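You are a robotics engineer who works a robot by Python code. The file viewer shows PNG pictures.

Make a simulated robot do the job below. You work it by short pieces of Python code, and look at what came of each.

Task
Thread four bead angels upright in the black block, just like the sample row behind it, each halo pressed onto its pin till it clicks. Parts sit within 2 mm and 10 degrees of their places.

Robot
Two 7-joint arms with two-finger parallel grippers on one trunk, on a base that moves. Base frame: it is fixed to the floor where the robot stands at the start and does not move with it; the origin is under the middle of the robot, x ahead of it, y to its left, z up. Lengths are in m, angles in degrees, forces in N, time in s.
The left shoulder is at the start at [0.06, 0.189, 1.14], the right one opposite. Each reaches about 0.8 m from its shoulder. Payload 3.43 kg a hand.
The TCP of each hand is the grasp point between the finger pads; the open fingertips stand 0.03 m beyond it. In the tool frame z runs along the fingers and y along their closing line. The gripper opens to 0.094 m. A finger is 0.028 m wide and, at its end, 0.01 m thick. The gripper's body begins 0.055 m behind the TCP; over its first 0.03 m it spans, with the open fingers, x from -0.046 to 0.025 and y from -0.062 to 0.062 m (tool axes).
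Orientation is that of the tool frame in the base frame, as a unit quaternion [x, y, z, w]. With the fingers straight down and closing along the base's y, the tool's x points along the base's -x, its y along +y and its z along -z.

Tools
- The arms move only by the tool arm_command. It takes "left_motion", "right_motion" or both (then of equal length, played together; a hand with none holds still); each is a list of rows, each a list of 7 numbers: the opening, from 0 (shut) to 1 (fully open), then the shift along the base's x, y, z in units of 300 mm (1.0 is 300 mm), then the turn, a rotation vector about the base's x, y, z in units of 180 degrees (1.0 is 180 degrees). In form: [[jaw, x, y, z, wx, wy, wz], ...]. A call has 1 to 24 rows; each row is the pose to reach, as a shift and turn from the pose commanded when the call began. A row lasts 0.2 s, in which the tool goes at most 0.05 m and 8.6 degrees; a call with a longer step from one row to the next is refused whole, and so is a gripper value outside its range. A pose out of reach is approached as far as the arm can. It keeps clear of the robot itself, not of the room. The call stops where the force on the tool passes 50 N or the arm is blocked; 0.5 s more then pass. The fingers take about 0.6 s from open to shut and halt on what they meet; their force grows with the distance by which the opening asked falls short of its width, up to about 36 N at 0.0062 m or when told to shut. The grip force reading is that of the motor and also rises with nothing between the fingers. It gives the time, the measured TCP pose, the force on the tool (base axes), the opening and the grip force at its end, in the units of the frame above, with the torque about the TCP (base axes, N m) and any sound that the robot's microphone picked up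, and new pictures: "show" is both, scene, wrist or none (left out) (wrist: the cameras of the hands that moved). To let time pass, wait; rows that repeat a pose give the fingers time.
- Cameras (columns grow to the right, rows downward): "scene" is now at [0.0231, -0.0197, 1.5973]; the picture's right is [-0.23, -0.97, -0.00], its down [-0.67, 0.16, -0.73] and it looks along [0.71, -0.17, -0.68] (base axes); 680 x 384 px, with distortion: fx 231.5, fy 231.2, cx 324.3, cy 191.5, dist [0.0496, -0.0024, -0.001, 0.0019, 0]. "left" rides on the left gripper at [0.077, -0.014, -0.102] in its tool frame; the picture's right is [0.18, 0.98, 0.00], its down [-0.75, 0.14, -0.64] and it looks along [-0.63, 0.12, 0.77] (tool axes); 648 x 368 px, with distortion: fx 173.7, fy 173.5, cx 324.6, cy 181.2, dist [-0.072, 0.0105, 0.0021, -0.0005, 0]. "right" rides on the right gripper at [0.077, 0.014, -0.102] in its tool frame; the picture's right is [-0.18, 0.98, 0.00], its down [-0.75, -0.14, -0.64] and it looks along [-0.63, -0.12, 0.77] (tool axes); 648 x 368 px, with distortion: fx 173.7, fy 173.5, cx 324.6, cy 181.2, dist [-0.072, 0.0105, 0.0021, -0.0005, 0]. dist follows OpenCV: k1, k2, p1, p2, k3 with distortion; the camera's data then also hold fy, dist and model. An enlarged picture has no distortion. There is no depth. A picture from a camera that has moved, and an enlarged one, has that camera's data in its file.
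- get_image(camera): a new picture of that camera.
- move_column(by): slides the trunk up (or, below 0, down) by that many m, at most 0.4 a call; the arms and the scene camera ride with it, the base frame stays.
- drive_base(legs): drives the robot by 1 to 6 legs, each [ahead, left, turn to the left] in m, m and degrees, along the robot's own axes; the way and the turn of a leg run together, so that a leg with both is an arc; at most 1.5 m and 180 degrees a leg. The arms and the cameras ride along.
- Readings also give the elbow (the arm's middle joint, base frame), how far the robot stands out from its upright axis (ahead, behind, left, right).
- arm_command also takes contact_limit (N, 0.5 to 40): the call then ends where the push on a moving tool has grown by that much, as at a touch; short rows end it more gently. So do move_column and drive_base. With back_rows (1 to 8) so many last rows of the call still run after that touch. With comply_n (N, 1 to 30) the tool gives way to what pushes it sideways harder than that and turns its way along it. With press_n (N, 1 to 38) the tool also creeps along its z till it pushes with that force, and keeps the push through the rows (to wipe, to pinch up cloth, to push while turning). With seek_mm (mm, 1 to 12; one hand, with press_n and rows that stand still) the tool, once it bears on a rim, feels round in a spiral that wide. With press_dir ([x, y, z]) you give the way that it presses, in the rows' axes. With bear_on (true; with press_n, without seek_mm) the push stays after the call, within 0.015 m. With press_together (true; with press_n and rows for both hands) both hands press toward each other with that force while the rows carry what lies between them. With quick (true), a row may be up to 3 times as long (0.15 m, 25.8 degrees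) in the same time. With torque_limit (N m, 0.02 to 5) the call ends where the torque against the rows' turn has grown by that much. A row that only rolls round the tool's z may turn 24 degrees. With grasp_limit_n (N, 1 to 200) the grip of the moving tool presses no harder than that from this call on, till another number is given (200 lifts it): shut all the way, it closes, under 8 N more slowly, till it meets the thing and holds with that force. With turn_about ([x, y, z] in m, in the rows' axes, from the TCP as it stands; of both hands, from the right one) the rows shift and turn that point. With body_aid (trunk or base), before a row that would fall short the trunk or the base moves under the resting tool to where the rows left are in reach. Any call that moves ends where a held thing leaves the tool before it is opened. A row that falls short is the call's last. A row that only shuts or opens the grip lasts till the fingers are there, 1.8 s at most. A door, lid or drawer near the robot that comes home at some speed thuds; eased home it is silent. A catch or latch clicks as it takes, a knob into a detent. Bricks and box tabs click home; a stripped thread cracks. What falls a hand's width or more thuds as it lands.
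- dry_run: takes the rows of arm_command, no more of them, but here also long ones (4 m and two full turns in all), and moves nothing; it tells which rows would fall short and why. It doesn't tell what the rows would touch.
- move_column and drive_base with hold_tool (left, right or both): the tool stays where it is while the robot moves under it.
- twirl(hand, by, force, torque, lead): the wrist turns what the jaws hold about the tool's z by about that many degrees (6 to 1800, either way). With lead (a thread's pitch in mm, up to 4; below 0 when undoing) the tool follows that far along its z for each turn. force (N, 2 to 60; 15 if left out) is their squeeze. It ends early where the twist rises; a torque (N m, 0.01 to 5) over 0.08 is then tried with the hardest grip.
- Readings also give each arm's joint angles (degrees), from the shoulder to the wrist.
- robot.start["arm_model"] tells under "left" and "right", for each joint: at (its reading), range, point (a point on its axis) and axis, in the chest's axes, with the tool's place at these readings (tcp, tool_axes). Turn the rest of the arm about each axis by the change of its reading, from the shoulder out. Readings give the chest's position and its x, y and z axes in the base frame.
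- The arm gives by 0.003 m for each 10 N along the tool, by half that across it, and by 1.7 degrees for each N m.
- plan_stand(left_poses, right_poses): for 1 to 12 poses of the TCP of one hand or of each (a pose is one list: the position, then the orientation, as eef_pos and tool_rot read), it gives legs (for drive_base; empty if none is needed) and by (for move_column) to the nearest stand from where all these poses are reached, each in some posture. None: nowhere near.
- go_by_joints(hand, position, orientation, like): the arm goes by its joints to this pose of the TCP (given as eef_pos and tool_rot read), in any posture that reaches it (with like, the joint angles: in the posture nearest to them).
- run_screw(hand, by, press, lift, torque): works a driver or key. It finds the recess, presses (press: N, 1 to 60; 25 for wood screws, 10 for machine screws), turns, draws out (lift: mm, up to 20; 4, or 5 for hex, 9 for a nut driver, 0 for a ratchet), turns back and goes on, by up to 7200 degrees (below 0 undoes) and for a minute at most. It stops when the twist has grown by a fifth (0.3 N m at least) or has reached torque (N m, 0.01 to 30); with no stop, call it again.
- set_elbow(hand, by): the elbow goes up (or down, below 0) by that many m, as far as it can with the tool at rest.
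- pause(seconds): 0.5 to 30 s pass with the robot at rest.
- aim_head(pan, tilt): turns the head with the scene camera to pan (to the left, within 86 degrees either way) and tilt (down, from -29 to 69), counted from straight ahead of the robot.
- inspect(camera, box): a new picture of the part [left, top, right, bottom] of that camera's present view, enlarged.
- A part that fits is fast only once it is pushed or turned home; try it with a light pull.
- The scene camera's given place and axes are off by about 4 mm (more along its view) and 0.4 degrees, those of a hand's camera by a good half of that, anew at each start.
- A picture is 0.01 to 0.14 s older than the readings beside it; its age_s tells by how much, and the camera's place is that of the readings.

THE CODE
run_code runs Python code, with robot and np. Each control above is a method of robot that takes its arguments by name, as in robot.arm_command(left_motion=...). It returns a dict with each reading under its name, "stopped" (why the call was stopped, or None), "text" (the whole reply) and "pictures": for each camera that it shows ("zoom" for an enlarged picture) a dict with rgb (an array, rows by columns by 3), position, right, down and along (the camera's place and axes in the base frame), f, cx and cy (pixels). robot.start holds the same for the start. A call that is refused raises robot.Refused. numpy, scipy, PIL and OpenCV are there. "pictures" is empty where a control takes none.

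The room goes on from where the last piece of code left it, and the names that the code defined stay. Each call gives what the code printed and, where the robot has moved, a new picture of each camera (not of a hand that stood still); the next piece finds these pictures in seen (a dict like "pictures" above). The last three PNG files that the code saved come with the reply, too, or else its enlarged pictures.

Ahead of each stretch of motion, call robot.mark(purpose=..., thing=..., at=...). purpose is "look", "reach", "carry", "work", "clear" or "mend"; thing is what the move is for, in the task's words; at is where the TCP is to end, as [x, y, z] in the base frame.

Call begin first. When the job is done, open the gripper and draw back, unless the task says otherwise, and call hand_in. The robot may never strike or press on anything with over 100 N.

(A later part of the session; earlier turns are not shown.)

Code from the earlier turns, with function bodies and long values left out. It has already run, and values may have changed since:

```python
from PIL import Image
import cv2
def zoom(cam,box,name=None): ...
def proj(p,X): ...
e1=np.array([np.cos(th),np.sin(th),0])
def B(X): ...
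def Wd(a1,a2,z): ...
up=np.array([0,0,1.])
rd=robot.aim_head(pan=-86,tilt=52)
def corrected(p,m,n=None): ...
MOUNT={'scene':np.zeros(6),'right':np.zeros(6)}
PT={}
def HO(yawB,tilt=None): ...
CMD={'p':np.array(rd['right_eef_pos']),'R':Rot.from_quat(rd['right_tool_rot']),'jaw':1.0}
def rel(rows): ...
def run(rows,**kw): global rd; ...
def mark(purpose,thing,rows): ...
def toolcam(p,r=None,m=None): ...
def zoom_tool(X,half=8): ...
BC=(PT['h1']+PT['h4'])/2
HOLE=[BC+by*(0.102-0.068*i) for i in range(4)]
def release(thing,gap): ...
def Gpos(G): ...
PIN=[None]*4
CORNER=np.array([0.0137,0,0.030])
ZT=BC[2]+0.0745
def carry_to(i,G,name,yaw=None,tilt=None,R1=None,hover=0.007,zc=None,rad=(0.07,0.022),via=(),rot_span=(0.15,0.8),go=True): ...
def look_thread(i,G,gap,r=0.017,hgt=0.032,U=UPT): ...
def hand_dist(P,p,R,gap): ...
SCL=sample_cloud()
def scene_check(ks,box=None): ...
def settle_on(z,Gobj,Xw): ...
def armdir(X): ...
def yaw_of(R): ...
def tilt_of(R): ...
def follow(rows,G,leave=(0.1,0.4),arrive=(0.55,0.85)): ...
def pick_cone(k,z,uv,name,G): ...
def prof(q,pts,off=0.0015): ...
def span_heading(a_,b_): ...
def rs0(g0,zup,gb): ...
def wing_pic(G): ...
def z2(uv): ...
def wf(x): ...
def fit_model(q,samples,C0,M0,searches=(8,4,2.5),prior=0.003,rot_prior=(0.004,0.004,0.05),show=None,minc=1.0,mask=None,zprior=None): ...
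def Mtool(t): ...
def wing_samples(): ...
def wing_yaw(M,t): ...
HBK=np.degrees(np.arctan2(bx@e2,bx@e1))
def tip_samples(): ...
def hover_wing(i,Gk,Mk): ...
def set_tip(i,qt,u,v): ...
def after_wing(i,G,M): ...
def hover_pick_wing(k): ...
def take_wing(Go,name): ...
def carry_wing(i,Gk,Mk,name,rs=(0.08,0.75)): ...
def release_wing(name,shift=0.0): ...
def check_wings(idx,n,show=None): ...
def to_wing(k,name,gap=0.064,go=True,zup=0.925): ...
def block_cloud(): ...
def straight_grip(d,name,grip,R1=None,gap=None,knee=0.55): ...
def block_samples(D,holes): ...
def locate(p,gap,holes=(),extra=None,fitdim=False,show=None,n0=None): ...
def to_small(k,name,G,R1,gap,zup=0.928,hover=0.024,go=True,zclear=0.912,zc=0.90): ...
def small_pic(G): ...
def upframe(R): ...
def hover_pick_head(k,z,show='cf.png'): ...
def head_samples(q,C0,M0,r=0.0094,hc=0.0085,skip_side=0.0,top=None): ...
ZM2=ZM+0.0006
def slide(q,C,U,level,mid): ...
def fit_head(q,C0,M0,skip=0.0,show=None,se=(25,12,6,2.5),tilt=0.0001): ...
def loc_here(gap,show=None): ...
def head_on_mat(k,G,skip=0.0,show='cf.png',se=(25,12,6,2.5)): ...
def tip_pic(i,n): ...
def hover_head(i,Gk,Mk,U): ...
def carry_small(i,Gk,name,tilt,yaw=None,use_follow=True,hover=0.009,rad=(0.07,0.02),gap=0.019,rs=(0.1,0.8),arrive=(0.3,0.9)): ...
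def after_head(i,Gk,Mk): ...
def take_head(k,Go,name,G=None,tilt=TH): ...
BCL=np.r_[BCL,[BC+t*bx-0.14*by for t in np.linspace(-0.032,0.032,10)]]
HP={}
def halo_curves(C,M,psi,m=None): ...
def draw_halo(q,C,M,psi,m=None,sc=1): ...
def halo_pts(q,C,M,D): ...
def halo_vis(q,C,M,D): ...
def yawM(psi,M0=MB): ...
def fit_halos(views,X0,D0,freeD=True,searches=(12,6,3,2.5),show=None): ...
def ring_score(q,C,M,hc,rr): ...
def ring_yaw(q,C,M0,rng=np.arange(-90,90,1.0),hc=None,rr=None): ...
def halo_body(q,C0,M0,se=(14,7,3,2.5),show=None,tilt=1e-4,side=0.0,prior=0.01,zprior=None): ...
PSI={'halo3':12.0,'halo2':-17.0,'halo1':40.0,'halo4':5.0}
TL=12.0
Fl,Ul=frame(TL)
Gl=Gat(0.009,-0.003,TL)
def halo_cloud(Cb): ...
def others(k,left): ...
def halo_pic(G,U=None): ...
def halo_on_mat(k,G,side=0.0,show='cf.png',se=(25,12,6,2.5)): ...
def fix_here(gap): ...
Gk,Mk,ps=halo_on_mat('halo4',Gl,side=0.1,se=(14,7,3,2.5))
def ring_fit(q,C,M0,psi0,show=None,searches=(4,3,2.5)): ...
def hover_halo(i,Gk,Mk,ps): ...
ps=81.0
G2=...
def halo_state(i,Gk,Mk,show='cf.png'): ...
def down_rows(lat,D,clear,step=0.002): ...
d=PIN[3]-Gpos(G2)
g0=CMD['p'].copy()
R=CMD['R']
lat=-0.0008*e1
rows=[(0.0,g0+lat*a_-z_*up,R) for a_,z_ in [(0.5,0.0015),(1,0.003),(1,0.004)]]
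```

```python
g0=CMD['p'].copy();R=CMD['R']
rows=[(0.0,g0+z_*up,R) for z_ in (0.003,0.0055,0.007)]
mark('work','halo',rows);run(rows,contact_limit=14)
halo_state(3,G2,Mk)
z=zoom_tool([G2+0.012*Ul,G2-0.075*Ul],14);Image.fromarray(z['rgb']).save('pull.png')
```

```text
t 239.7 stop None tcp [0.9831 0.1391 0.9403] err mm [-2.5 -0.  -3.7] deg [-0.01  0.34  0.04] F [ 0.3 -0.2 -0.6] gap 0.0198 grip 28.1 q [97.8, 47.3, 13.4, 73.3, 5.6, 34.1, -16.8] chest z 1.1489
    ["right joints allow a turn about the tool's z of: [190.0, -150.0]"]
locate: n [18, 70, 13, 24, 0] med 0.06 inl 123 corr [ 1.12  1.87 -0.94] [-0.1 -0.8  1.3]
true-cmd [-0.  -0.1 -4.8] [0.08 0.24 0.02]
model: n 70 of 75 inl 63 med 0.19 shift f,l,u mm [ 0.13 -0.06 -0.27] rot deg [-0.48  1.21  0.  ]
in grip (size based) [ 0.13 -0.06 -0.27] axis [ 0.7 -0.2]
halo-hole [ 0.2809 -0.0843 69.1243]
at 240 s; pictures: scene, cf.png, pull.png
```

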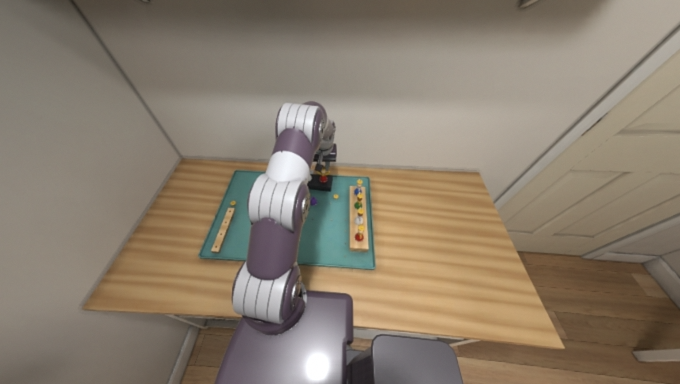

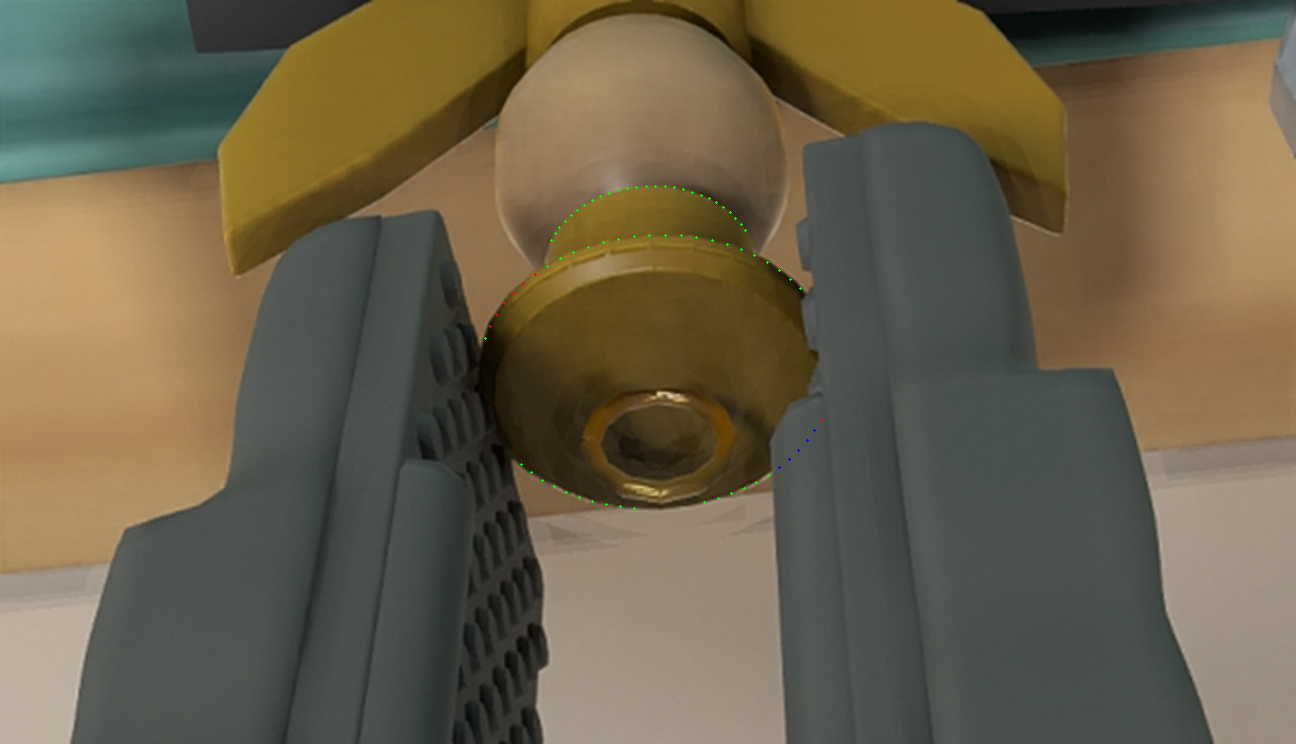

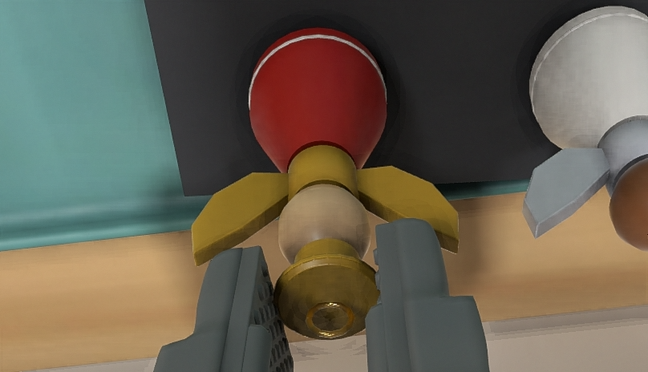

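```python
def set_back(i,G):
    g0=CMD['p'].copy();R=CMD['R'];D=Gpos(G)[2]-BC[2]-0.0669+0.0008
    rows=[(0.0,g0-0.6*D*up,R),(0.0,g0-D*up,R)];mark('work','halo',rows);run(rows)
set_back(3,G2)
e=halo_state(3,G2,Mk,show=None)
```

```text
t 240.3 stop None tcp [0.9829 0.1389 0.9382] err mm [-2.7 -0.1  2. ] deg [-0.08  0.1   0.02] F [-0.1 -0.4  0.7] gap 0.0198 grip 28.4 q [97.8, 47.6, 13.5, 73.2, 5.6, 33.9, -16.9] chest z 1.149
    ["right joints allow a turn about the tool's z of: [190.0, -150.0]"]
locate: n [18, 69, 13, 24, 0] med 0.06 inl 122 corr [ 0.54  0.51 -0.42] [ 0.7 -0.5 -0.1]
true-cmd [ 0.  -0.2  0.8] [ 0.07 -0.04  0.03]
model: n 69 of 75 inl 63 med 0.2 shift f,l,u mm [ 0.25 -0.08 -0.42] rot deg [-0.48  1.2   0.  ]
in grip (size based) [ 0.25 -0.08 -0.42] axis [ 0.7 -0.3]
halo-hole [ 0.3566 -0.2426 66.9136]
at 240 s; pictures: scene, 679_zoom.png, 681_zoom.png
```

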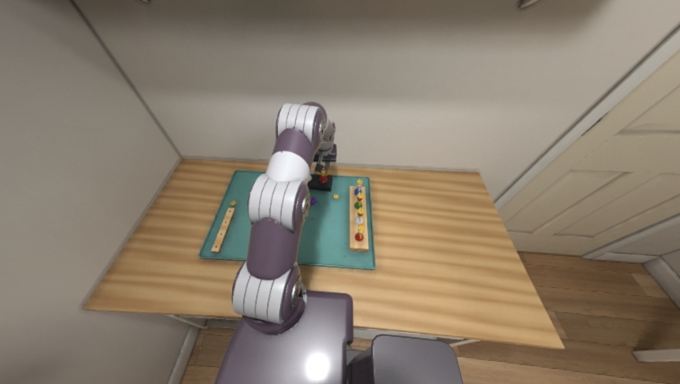

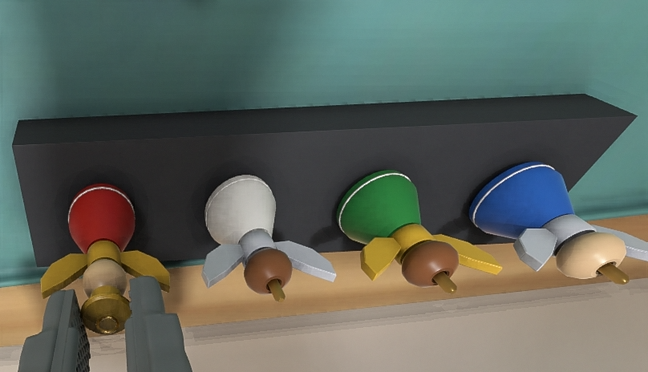

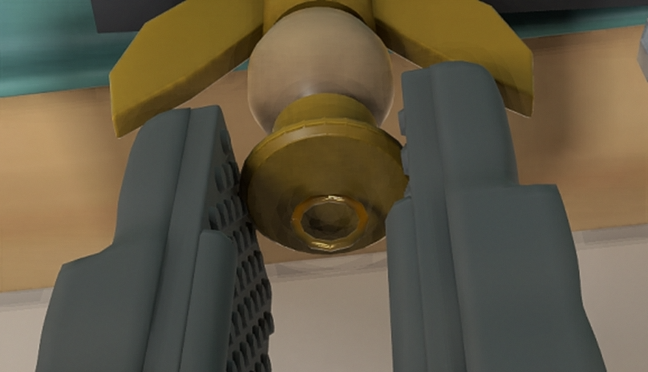

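```python
release('halo',0.029)
BCL0=BCL.copy();BCL=np.r_[BCL,halo_cloud(np.r_[HOLE[3][:2],BC[2]+0.0669])]
rows=to_small('halo3','halo',Gl,HO(-53,TL),0.029,zup=0.945,zclear=0.922,zc=0.915,hover=0.030,go=False)
print([ (round(yaw_of(R_)), np.round(B(p_+R_.apply(Gl)),3).tolist()) for j,p_,R_ in rows])
print([ min(hand_dist(BCL,p_,R_,0.029).items(),key=lambda x:x[1]) for j,p_,R_ in rows])
```

```text
t 240.9 stop None tcp [0.9829 0.1389 0.9381] err mm [-2.7  0.1  1.1] deg [-0.16  0.15 -0.01] F [-0.8  0.5 -0.3] gap 0.0285 grip 0.0 q [97.8, 47.7, 13.5, 73.2, 5.6, 33.9, -16.8] chest z 1.149
    ["right joints allow a turn about the tool's z of: [190.0, -150.0]"]
13 every row is in reach
clear [5.3, 14.1, 24.7, 22.8, 20.5, 24.6, 30.5, 34.6, 38.0, 36.8, 27.8, 17.5, 13.5, 5.1]
[(5, [0.988, 0.139, 0.911]), (4, [0.987, 0.139, 0.925]), (-2, [0.979, 0.132, 0.939]), (-9, [0.968, 0.121, 0.936]), (-17, [0.958, 0.112, 0.931]), (-24, [0.948, 0.104, 0.926]), (-32, [0.94, 0.096, 0.919]), (-39, [0.933, 0.09, 0.908]), (-46, [0.927, 0.084, 0.894]), (-53, [0.924, 0.082, 0.873]), (-53, [0.924, 0.081, 0.855]), (-53, [0.924, 0.081, 0.842]), (-53, [0.924, 0.081, 0.835])]
[('fing', np.float64(5.3)), ('fing', np.float64(14.1)), ('fing', np.float64(24.7)), ('fing', np.float64(22.8)), ('fing', np.float64(20.5)), ('fing', np.float64(24.6)), ('fing', np.float64(30.5)), ('fing', np.float64(34.6)), ('fing', np.float64(38.0)), ('fing', np.float64(36.8)), ('fing', np.float64(27.8)), ('fing', np.float64(17.5)), ('fing', np.float64(13.5))]
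at 241 s; pictures: scene, right
```

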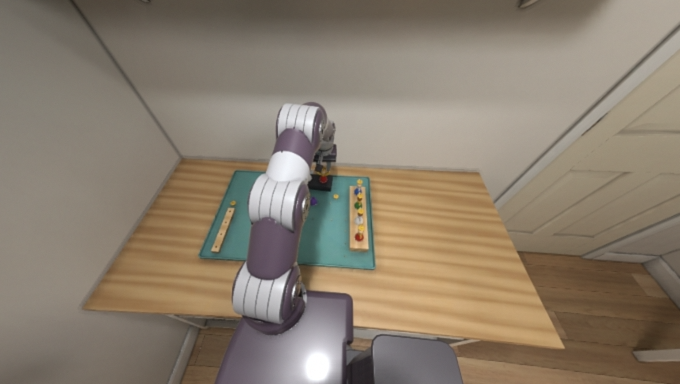

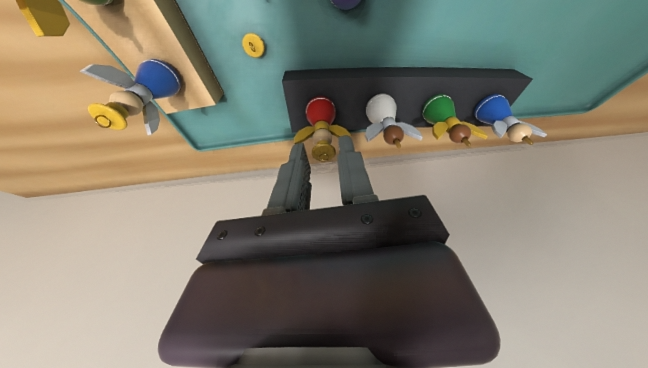

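```python
c=hand_dist(BCL,rows[-1][1]-0.03*up,rows[-1][2],0.029);print(c)
if c['body']>10:
    mark('reach','halo',rows); run(rows)
    n=fix_here(0.029)
    Go,Mo,ps=halo_on_mat('halo3',Gl-0.030*Ul)
    print(hand_dist(BCL,CMD['p']+CMD['R'].apply(Go-Gl),CMD['R'],0.029))
```

```text
{'body': np.float64(17.7), 'cam': np.float64(82.5), 'arm': np.float64(70.7), 'ring': np.float64(46.6), 'fing': np.float64(5.1)}
t 244.1 stop None tcp [0.9188 0.0835 0.8698] err mm [-3.7  0.7 -0.7] deg [0.09 0.27 0.28] F [0.4 0.2 0.5] gap 0.0285 grip 0.1 q [100.7, 46.5, 22.8, 78.6, -19.4, 24.5, 59.2] chest z 1.149
    ["right joints allow a turn about the tool's z of: [110.0, -230.0]"]
locate: n [18, 16, 0, 24, 0] med 0.05 inl 58 corr [ 1.22  1.25 -0.98] [-0.2  0.2  1.2]
true-cmd [ 0.2  0.6 -1.1] [0.14 0.23 0.3 ]
model: n 86 of 86 inl 84 med 0.29 shift f,l,u mm [-0.58  0.15  0.34] rot deg [-0. -0. -0.]
model: n 86 of 86 inl 85 med 0.28 shift f,l,u mm [-0.01  0.    0.01] rot deg [-0. -0. -0.]
halo3 at [0.9235 0.0817 0.8054] map diff [-0.1  0.3] size depth 0.3 ring in hand [(55.0, 19.8), (-79.0, 13.8)] heading -52.70061697819527
{'body': np.float64(17.4), 'cam': np.float64(82.6), 'arm': np.float64(70.7), 'ring': np.float64(46.4), 'fing': np.float64(4.9)}
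at 244 s; pictures: scene, right, cf.png, ring.png
```

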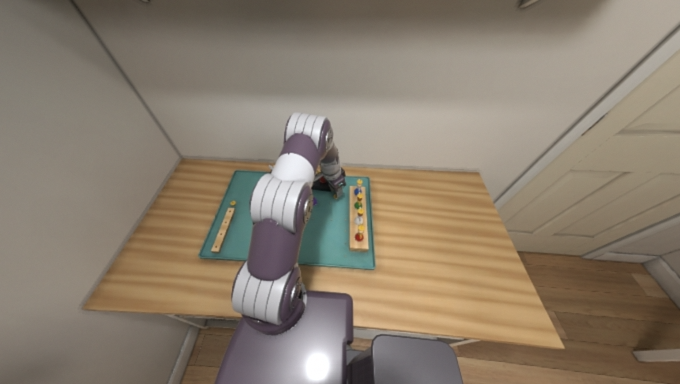

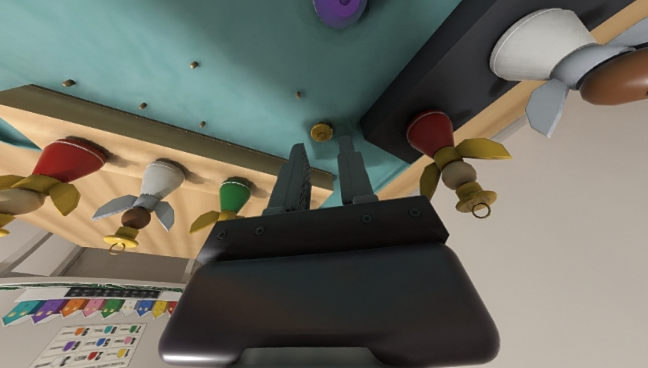

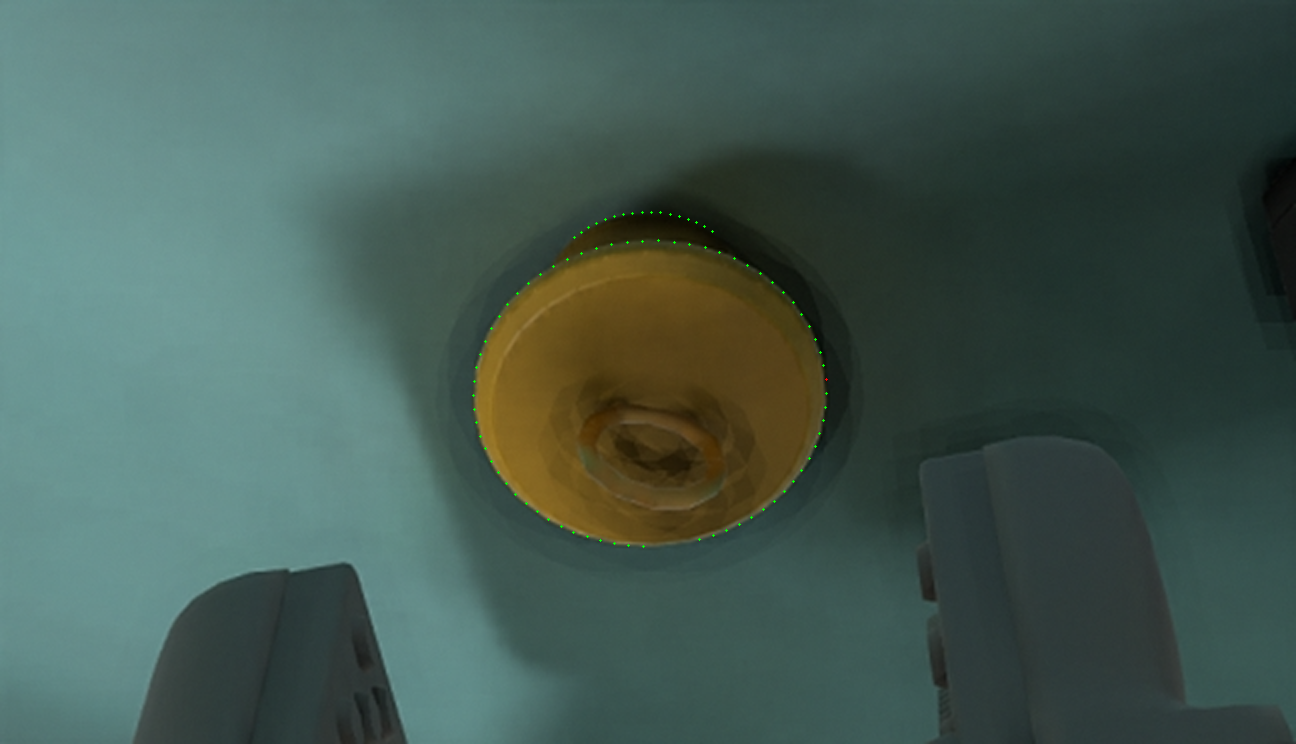

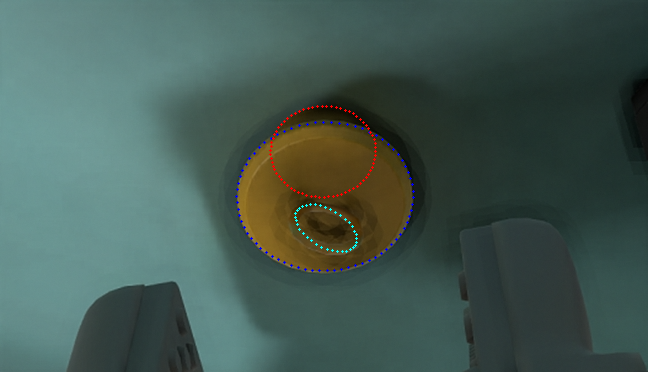

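```python
HP['e_red']=zoom('right',[395,105,525,225]);HP['e_n']=n
straight_grip(CMD['R'].apply(Go-Gl),'halo',30)
n=fix_here(0.02)
Gk,Mk,ps=halo_on_mat('halo3',Gl,side=0.1,se=(14,7,3,2.5));print('fwd',(Gk-CORNER)@Fl,'dz',(Gk-CORNER)@Ul,'y',Gk[1])
z=halo_pic(Gk);q=toolcam(z);C,M=halo_body(q,Gk,Mk,(4,2.5),side=0.1);ps=ring_fit(q,C,Mk,PSI['halo3']-yaw_of(CMD['R']),show='ring.png')
Image.fromarray(HP['e_red']['rgb']).save('e_red.png')
```

```text
offset [ -0.1329  -0.3703 -28.7933]
t 245.9 stop None tcp [0.9194 0.0821 0.8413] err mm [-3.1 -1.   0.7] deg [-0.12  0.18 -0.12] F [ 0.7 -0.4  0.1] gap 0.0197 grip 27.2 q [100.8, 50.6, 23.8, 75.8, -21.1, 22.5, 60.9] chest z 1.149
    ["right joints allow a turn about the tool's z of: [110.0, -230.0]"]
locate: n [15, 22, 0, 24, 0] med 0.06 inl 60 corr [0.17 1.49 0.43] [ 0.7 -0.9 -0.3]
true-cmd [-0.  -0.4 -0.2] [-0.09  0.12 -0.1 ]
model: n 69 of 75 inl 58 med 0.58 shift f,l,u mm [ 0.23 -0.44 -0.66] rot deg [-0. -0.  0.]
model: n 69 of 75 inl 58 med 0.55 shift f,l,u mm [-0.  0.  0.] rot deg [-0. -0. -0.]
halo3 at [0.9231 0.0818 0.8054] map diff [-0.5  0.1] size depth -0.7 ring in hand [(68.0, 39.0), (46.0, 31.6)] heading -52.79926559853618
fwd 0.00836002491412805 dz -0.00284237828759223 y 1.822042863683805e-05
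model: n 69 of 75 inl 55 med 0.48 shift f,l,u mm [ 0.59 -0.1  -0.67] rot deg [-0. -0. -0.]
ring 67.0 +- 0.5 n 56 inl 55 [-0.04  0.1  -0.01 -0.01  0.06]
at 246 s; pictures: scene, right, cf.png, ring.png, e_red.png
```

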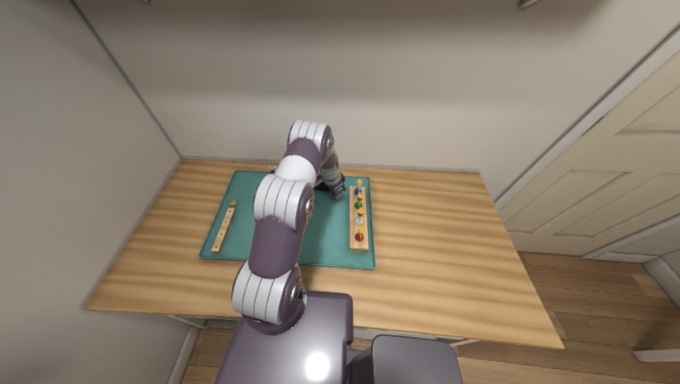

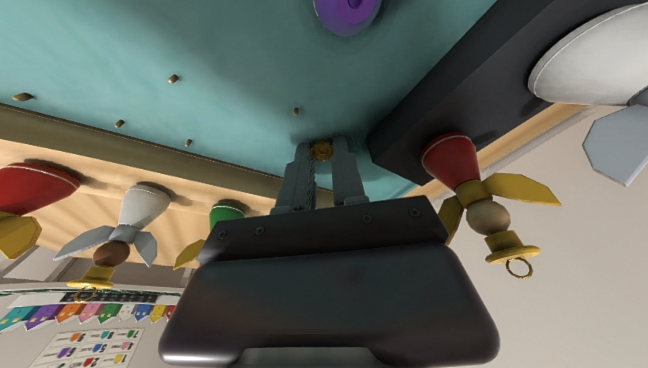

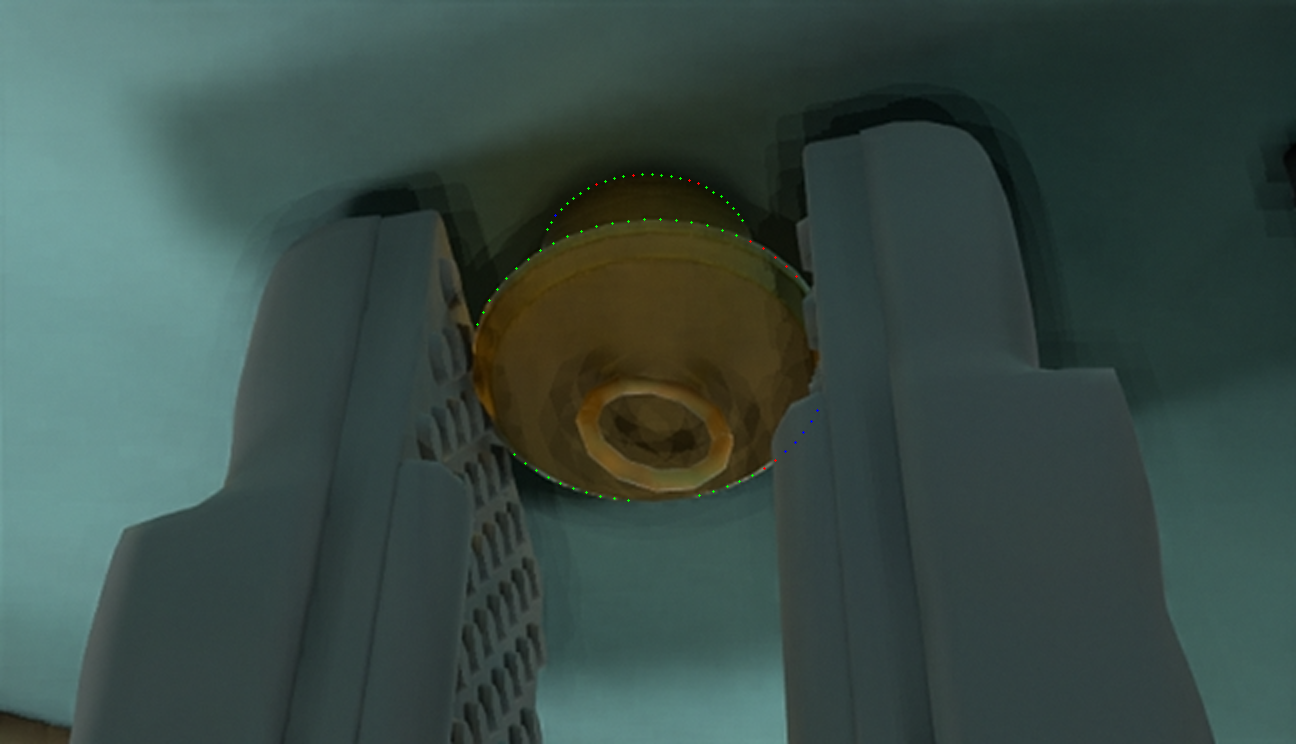

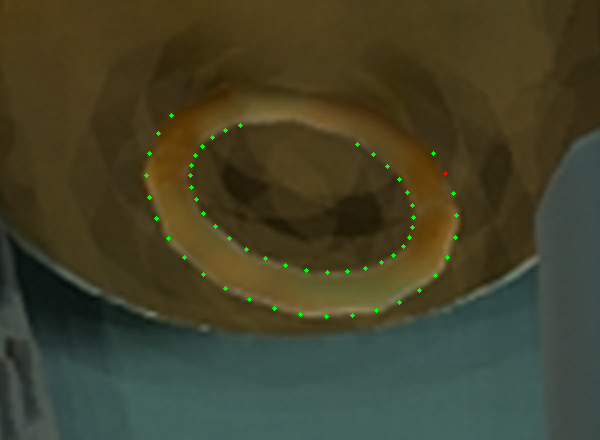

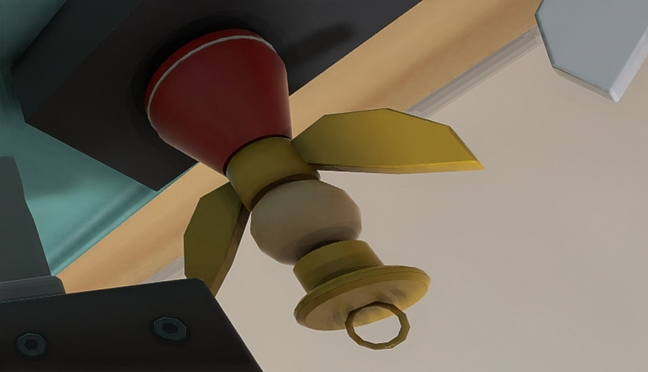

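```python
def carry_halo(i,Gk,ps,rad=(0.05,0.02),rs=(0.15,0.8),zc=ZT+0.036,via=(),go=True,hover=0.006):
    rows=carry_to(i,Gk,'halo',yaw=HBK+90-ps,tilt=TL,hover=hover,zc=zc,rad=rad,rot_span=rs,via=via,go=False)
    txt=robot.dry_run(right_motion=rel(rows))['text'];print(len(rows),txt[:200])
    cl=[float(min(hand_dist(np.r_[BCL,SCL],p_,R_,0.02).values())) for j,p_,R_ in rows];print('clear',cl)
    ch=[round(1000*float(np.linalg.norm(BCL-(p_+R_.apply(Gk)),axis=1).min()),1) for j,p_,R_ in rows];print('halo clear',ch)
    if go and 'every row' in txt and min(cl)>7:
        mark('carry','halo',rows);run(rows);return True
if carry_halo(2,Gk,ps):
    G2,M2,n,qt=hover_halo(2,Gk,Mk,ps)
```

```text
17 every row is in reach
clear [10.2, 16.8, 25.3, 40.1, 44.8, 47.1, 48.6, 45.8, 40.4, 37.5, 35.6, 31.7, 31.4, 39.9, 28.9, 18.9, 14.4]
halo clear [42.8, 38.2, 40.5, 54.2, 70.0, 70.9, 70.9, 65.3, 57.1, 48.0, 38.7, 34.7, 42.8, 37.1, 23.2, 11.8, 6.0]
t 249.8 stop None tcp [0.9907 0.2064 0.9504] err mm [-1.5 -0.6  0.8] deg [ 0.16 -0.13 -0.  ] F [-0.8  0.6 -0.1] gap 0.0196 grip 28.0 q [90.8, 46.8, 13.5, 71.6, 6.9, 36.9, -24.7] chest z 1.149
    ["right joints allow a turn about the tool's z of: [190.0, -140.0]"]
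locate: n [16, 63, 15, 22, 0] med 0.05 inl 114 corr [ 1.49  1.24 -0.63] [ 0.4 -0.3  2.7]
true-cmd [0.2 0.7 0.8] [ 0.13 -0.04 -0.01]
model: n 69 of 75 inl 64 med 0.21 shift f,l,u mm [ 0.73 -0.12 -0.9 ] rot deg [-0.6   0.55  0.  ]
ring 67.0 +- 0.7 n 55 inl 44 [ 0.14 -0.01  0.08 -0.08 -0.04]
moved in grip [ 0.06  0.01 -0.01] axis [0.1 0.3] ring to row -0.1
halo-hole [ 0.2147  0.7253 81.321 ]
at 250 s; pictures: scene, right, cf.png, tip.png
```

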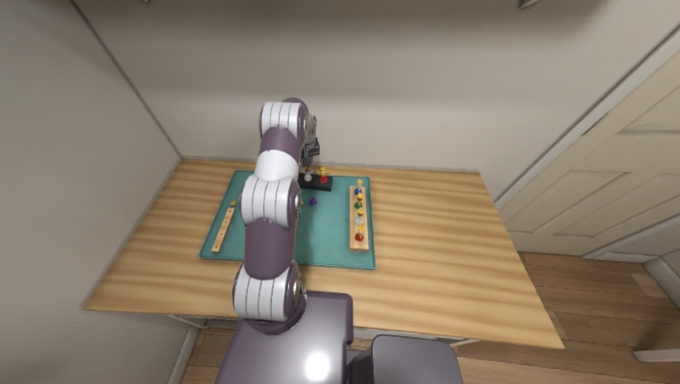

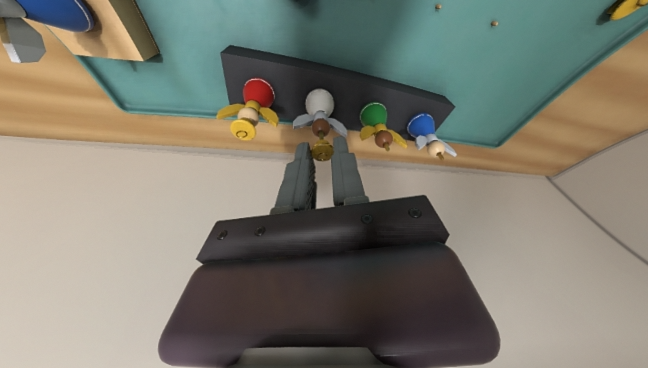

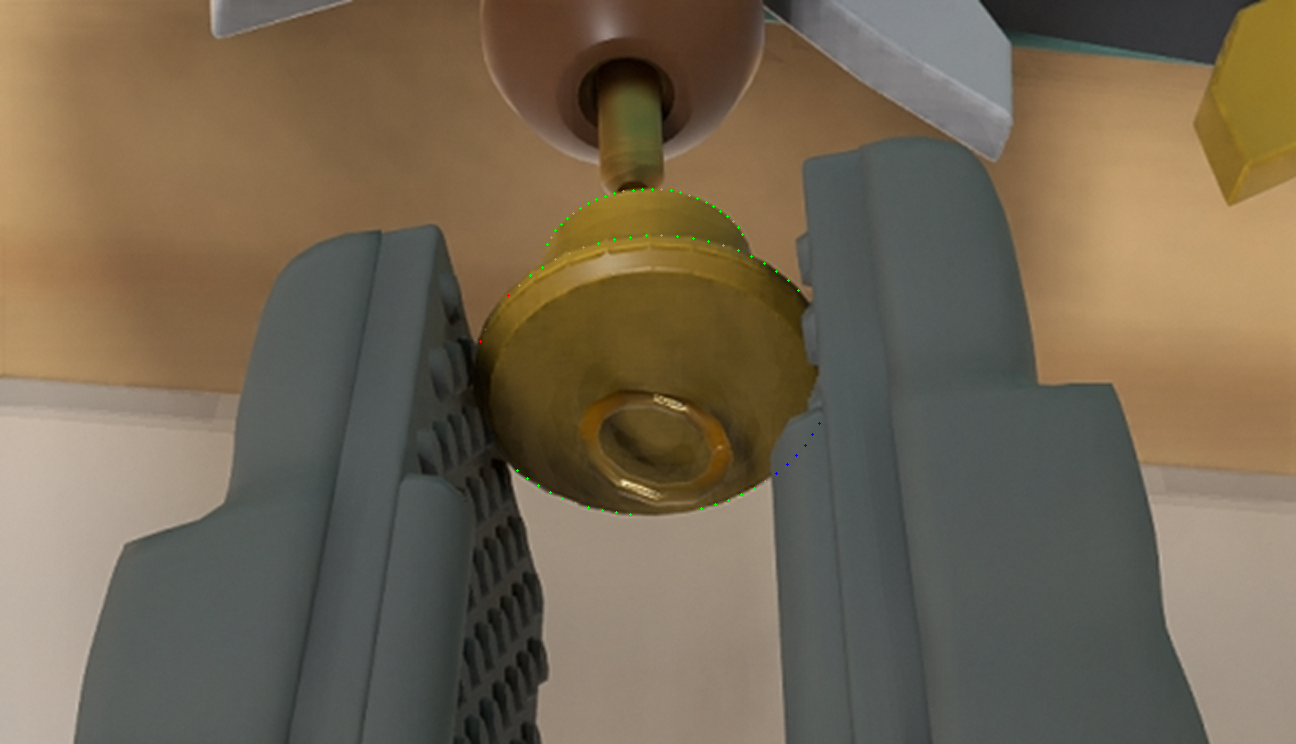

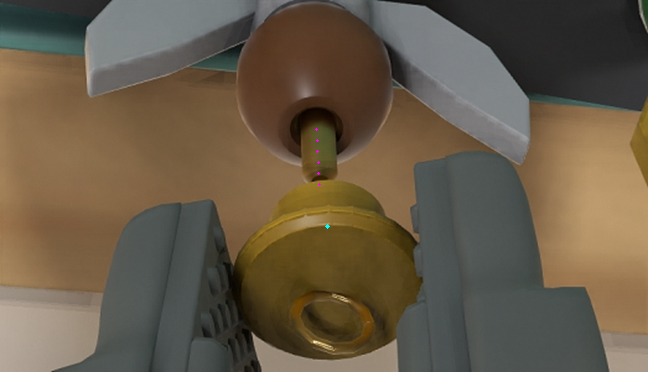

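```python
def press_halo(i,G,bias=-0.0006,limit=8):
    d=PIN[i]-Gpos(G);lat=d*[1,1,0]+bias*e1;print('pin-hole',B(PIN[i]-HOLE[i])[:2]*1000,'shift',B(lat)*1000)
    rows=down_rows(lat,Gpos(G)[2]-BC[2]-0.063,Gpos(G)[2]-ZT)
    mark('work','halo',rows);run(rows,contact_limit=limit)
press_halo(2,G2)
halo_state(2,G2,Mk)
```

```text
pin-hole [-0.3311  0.1045] shift [-1.1458 -0.6208 -0.    ]
t 252.5 stop stopped in row 10 (right hand): the force on the tool changed by as much as was asked; the commanded pose now lies on the row's line, as far along as the tool got tcp [0.9892 0.2071 0.9357] err mm [0. 0. 0.] deg [-0.08 -0.12 -0.01] F [-0.6 -0.2  0.7] gap 0.0196 grip 28.0 q [90.9, 47.7, 14.4, 71.6, 7.2, 35.0, -25.1] chest z 1.1489
    ["right joints allow a turn about the tool's z of: [190.0, -140.0]", 'heard: snap', "stopped in row 10 (right hand): the force on the tool changed by as much as was asked; the commanded pose now lies on the row's line, as far along as the tool got"]
locate: n [13, 64, 15, 22, 0] med 0.04 inl 113 corr [ 0.52  0.34 -0.28] [-0.   0.1  1.9]
true-cmd [ 1.6 -0.5  0.6] [ 0.07 -0.09  0.02]
model: n 69 of 75 inl 64 med 0.21 shift f,l,u mm [ 0.8  -0.1  -0.94] rot deg [ 0.15  0.55 -0.  ]
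in grip (size based) [ 0.8  -0.1  -0.94] axis [ 0.3 -0.5]
halo-hole [-1.4141 -0.3441 67.2375]
at 253 s; pictures: scene, right, cf.png
```

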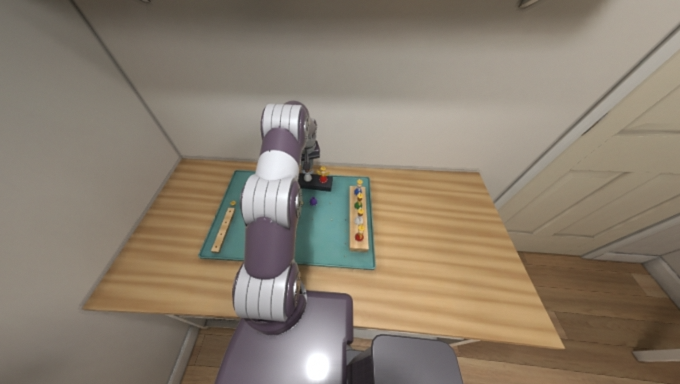

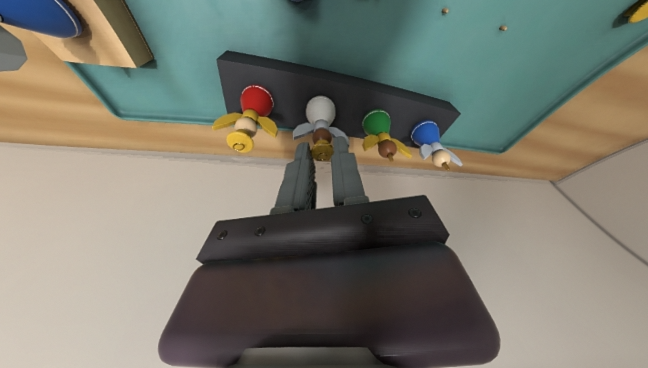

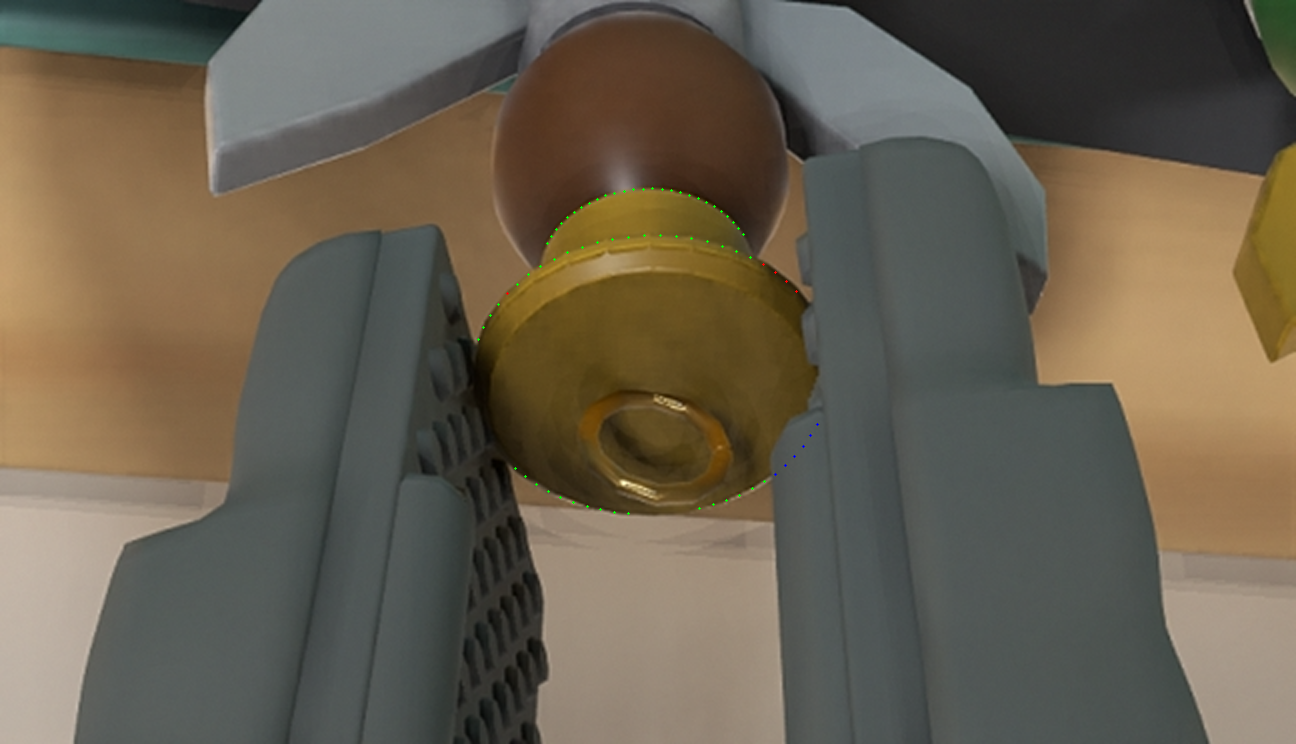

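```python
def head_px(G):
    z=zoom_tool([G+0.004*Ul,G-0.045*Ul],22);return z
def pull(i,G,Mk,h=0.003):
    z0=head_px(G);g0=CMD['p'].copy();R=CMD['R'];lat=0.7*(HOLE[i]-Gpos(G))*[1,1,0]
    rows=[(0.0,g0+0.55*(lat+h*up),R),(0.0,g0+lat+h*up,R)];mark('work','halo',rows);run(rows,contact_limit=10)
    e=halo_state(i,G,Mk,show=None);z1=head_px(G);Image.fromarray(np.hstack([z0['rgb'],z1['rgb']])).save('pull.png');return e
e=pull(2,G2,Mk)
```

```text
t 253.3 stop None tcp [0.9891 0.2061 0.9401] err mm [-2.7 -0.7  0.8] deg [-0.15 -0.04 -0.03] F [ 0.4 -0.2 -1.6] gap 0.0196 grip 27.2 q [90.8, 47.4, 14.3, 71.7, 7.1, 35.3, -25.0] chest z 1.149
    ["right joints allow a turn about the tool's z of: [190.0, -140.0]"]
locate: n [11, 66, 15, 22, 0] med 0.06 inl 114 corr [ 0.37  1.34 -1.34] [ 0.9 -0.   1. ]
true-cmd [-1.1  0.4 -0.3] [-0.14 -0.02 -0.06]
model: n 69 of 75 inl 64 med 0.21 shift f,l,u mm [ 0.73 -0.09 -0.86] rot deg [ 0.23  0.5  -0.  ]
in grip (size based) [ 0.73 -0.09 -0.86] axis [ 0.2 -0.4]
halo-hole [-1.5029  0.2517 69.968 ]
at 253 s; pictures: scene, pull.png
```

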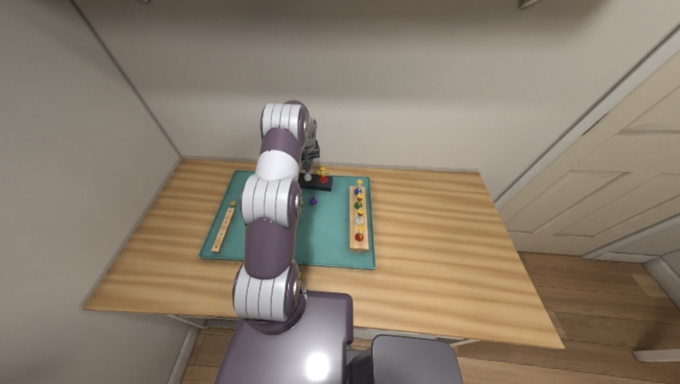

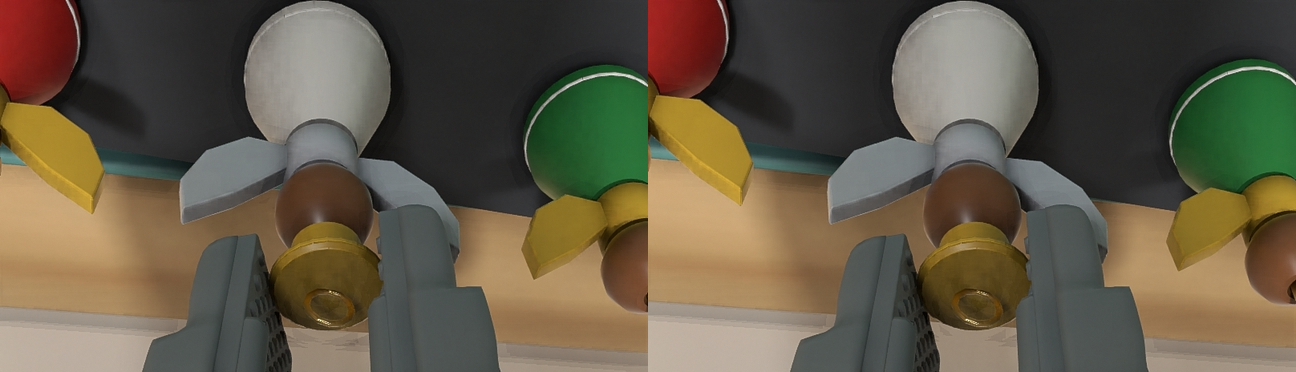

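```python
def set_back(i,G,seat=0.0669):
    g0=CMD['p'].copy();R=CMD['R'];D=Gpos(G)[2]-BC[2]-seat+0.0008
    rows=[(0.0,g0-0.6*D*up,R),(0.0,g0-D*up,R)];mark('work','halo',rows);run(rows)
set_back(2,G2,0.0672)
e=halo_state(2,G2,Mk,show=None)
if e[2]<67.8:
    release('halo',0.031)
    BCL=np.r_[BCL,halo_cloud(np.r_[HOLE[2][:2],BC[2]+0.0669])]
    rows=to_small('halo2','halo',Gl,HO(60,TL),0.031,zup=0.945,zclear=0.922,zc=0.905,hover=0.028,go=False)
    print([ (round(yaw_of(R_)), np.round(B(p_+R_.apply(Gl)),3).tolist()) for j,p_,R_ in rows])
    t=np.linspace(0,2*np.pi,36);PUR=np.concatenate([np.r_[PT['purple'][:2],ZM2+h]+r*np.c_[np.cos(t),np.sin(t),0*t] for h,r in [(0,.015),(.008,.0135),(.016,.0115),(.024,.009),(.032,.007)]])
    PEG=np.array([Wd(0.891,0.244,ZM2+h) for h in (0,0.004,0.008)])
    for nm,cl in (('purple',PUR),('peg',PEG)): print(nm,[float(min(hand_dist(cl,p_,R_,0.031).values())) for j,p_,R_ in rows[-4:]+[(0,rows[-1][1]-0.028*up,rows[-1][2])]])
```

```text
t 254.0 stop None tcp [0.9887 0.2076 0.9379] err mm [-2.   0.4  2.4] deg [-0.01 -0.02  0.04] F [0.3 0.3 2.5] gap 0.0196 grip 27.9 q [90.8, 47.9, 14.3, 71.3, 7.1, 35.1, -25.0] chest z 1.1491
    ["right joints allow a turn about the tool's z of: [190.0, -140.0]"]
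locate: n [12, 66, 15, 22, 0] med 0.05 inl 114 corr [0.91 1.06 0.18] [ 1.1 -0.9  0.7]
true-cmd [ 0.7 -0.1  0.9] [0.08 0.05 0.05]
model: n 68 of 75 inl 63 med 0.2 shift f,l,u mm [ 0.81 -0.1  -0.95] rot deg [ 0.25  0.55 -0.  ]
in grip (size based) [ 0.81 -0.1  -0.95] axis [ 0.3 -0.5]
halo-hole [-0.8677  0.1976 67.3196]
t 254.6 stop None tcp [0.9889 0.2067 0.9366] err mm [-2.4 -0.4  0.2] deg [-0.09 -0.07 -0.01] F [ 0.3 -0.1  0. ] gap 0.0305 grip 0.1 q [90.8, 48.0, 14.3, 71.3, 7.1, 35.1, -24.9] chest z 1.1489
    ["right joints allow a turn about the tool's z of: [190.0, -140.0]"]
12 every row is in reach
clear [5.2, 13.6, 25.0, 22.6, 23.3, 33.9, 48.9, 60.8, 66.9, 58.0, 53.5, 50.6, 46.7]
[(19, [0.993, 0.208, 0.91]), (19, [0.993, 0.208, 0.923]), (22, [0.984, 0.209, 0.939]), (29, [0.961, 0.213, 0.934]), (36, [0.941, 0.215, 0.927]), (43, [0.922, 0.218, 0.92]), (50, [0.903, 0.221, 0.91]), (57, [0.887, 0.224, 0.891]), (60, [0.88, 0.225, 0.869]), (60, [0.879, 0.225, 0.852]), (60, [0.879, 0.225, 0.84]), (60, [0.879, 0.225, 0.833])]
purple [40.9, 27.9, 22.7, 21.2, 13.0]
peg [65.7, 49.2, 38.2, 32.4, 15.0]
at 255 s; pictures: scene, right, 728_zoom.png, 730_zoom.png
```

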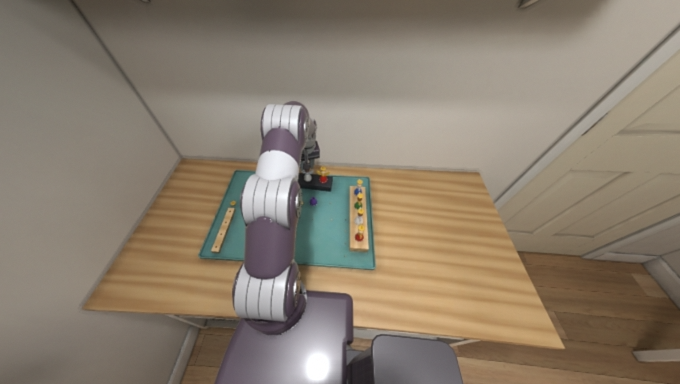

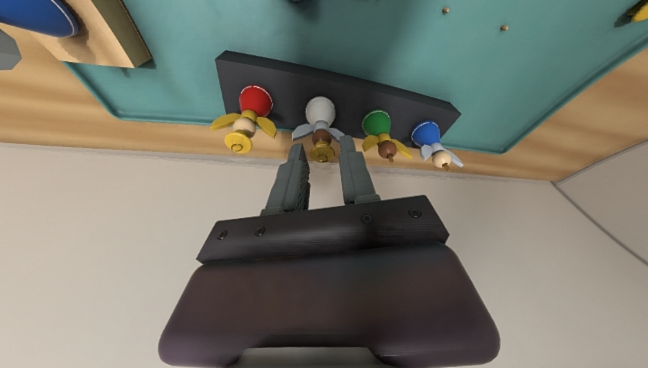

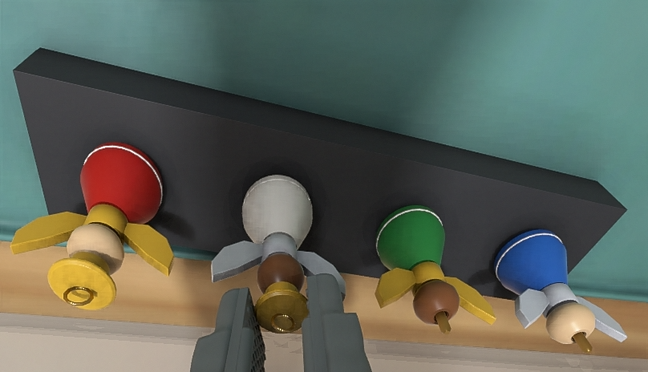

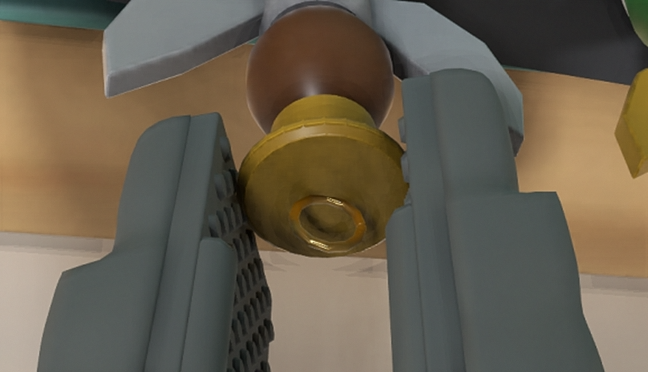

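```python
mark('reach','halo',rows); run(rows)
n=fix_here(0.031)
Go,Mo,ps=halo_on_mat('halo2',Gl-0.028*Ul)
```

```text
t 257.3 stop None tcp [0.8752 0.2233 0.8683] err mm [-2.5  0.2 -0.2] deg [-0.11 -0.23 -0.08] F [-0.3  0.7 -0.3] gap 0.0305 grip 0.0 q [92.0, 36.6, 32.4, 86.5, 30.1, 21.2, -89.8] chest z 1.149
    ["right joints allow a turn about the tool's z of: [270.0, -90.0]"]
locate: n [17, 28, 0, 24, 0] med 0.05 inl 69 corr [2.05 1.15 0.15] [0.  0.  2.8]
true-cmd [-0.1 -0.7  0.2] [-0.07 -0.1  -0.12]
model: n 88 of 88 inl 87 med 0.25 shift f,l,u mm [ 1.14 -1.43 -0.67] rot deg [-0. -0. -0.]
model: n 87 of 87 inl 86 med 0.25 shift f,l,u mm [-0.01  0.    0.01] rot deg [-0. -0. -0.]
halo2 at [0.8802 0.2246 0.8054] map diff [ 1.5 -0.1] size depth -0.7 ring in hand [(-78.0, 29.4), (-60.0, 24.9)] heading 59.8839212025688
at 257 s; pictures: scene, right, cf.png, ring.png
```

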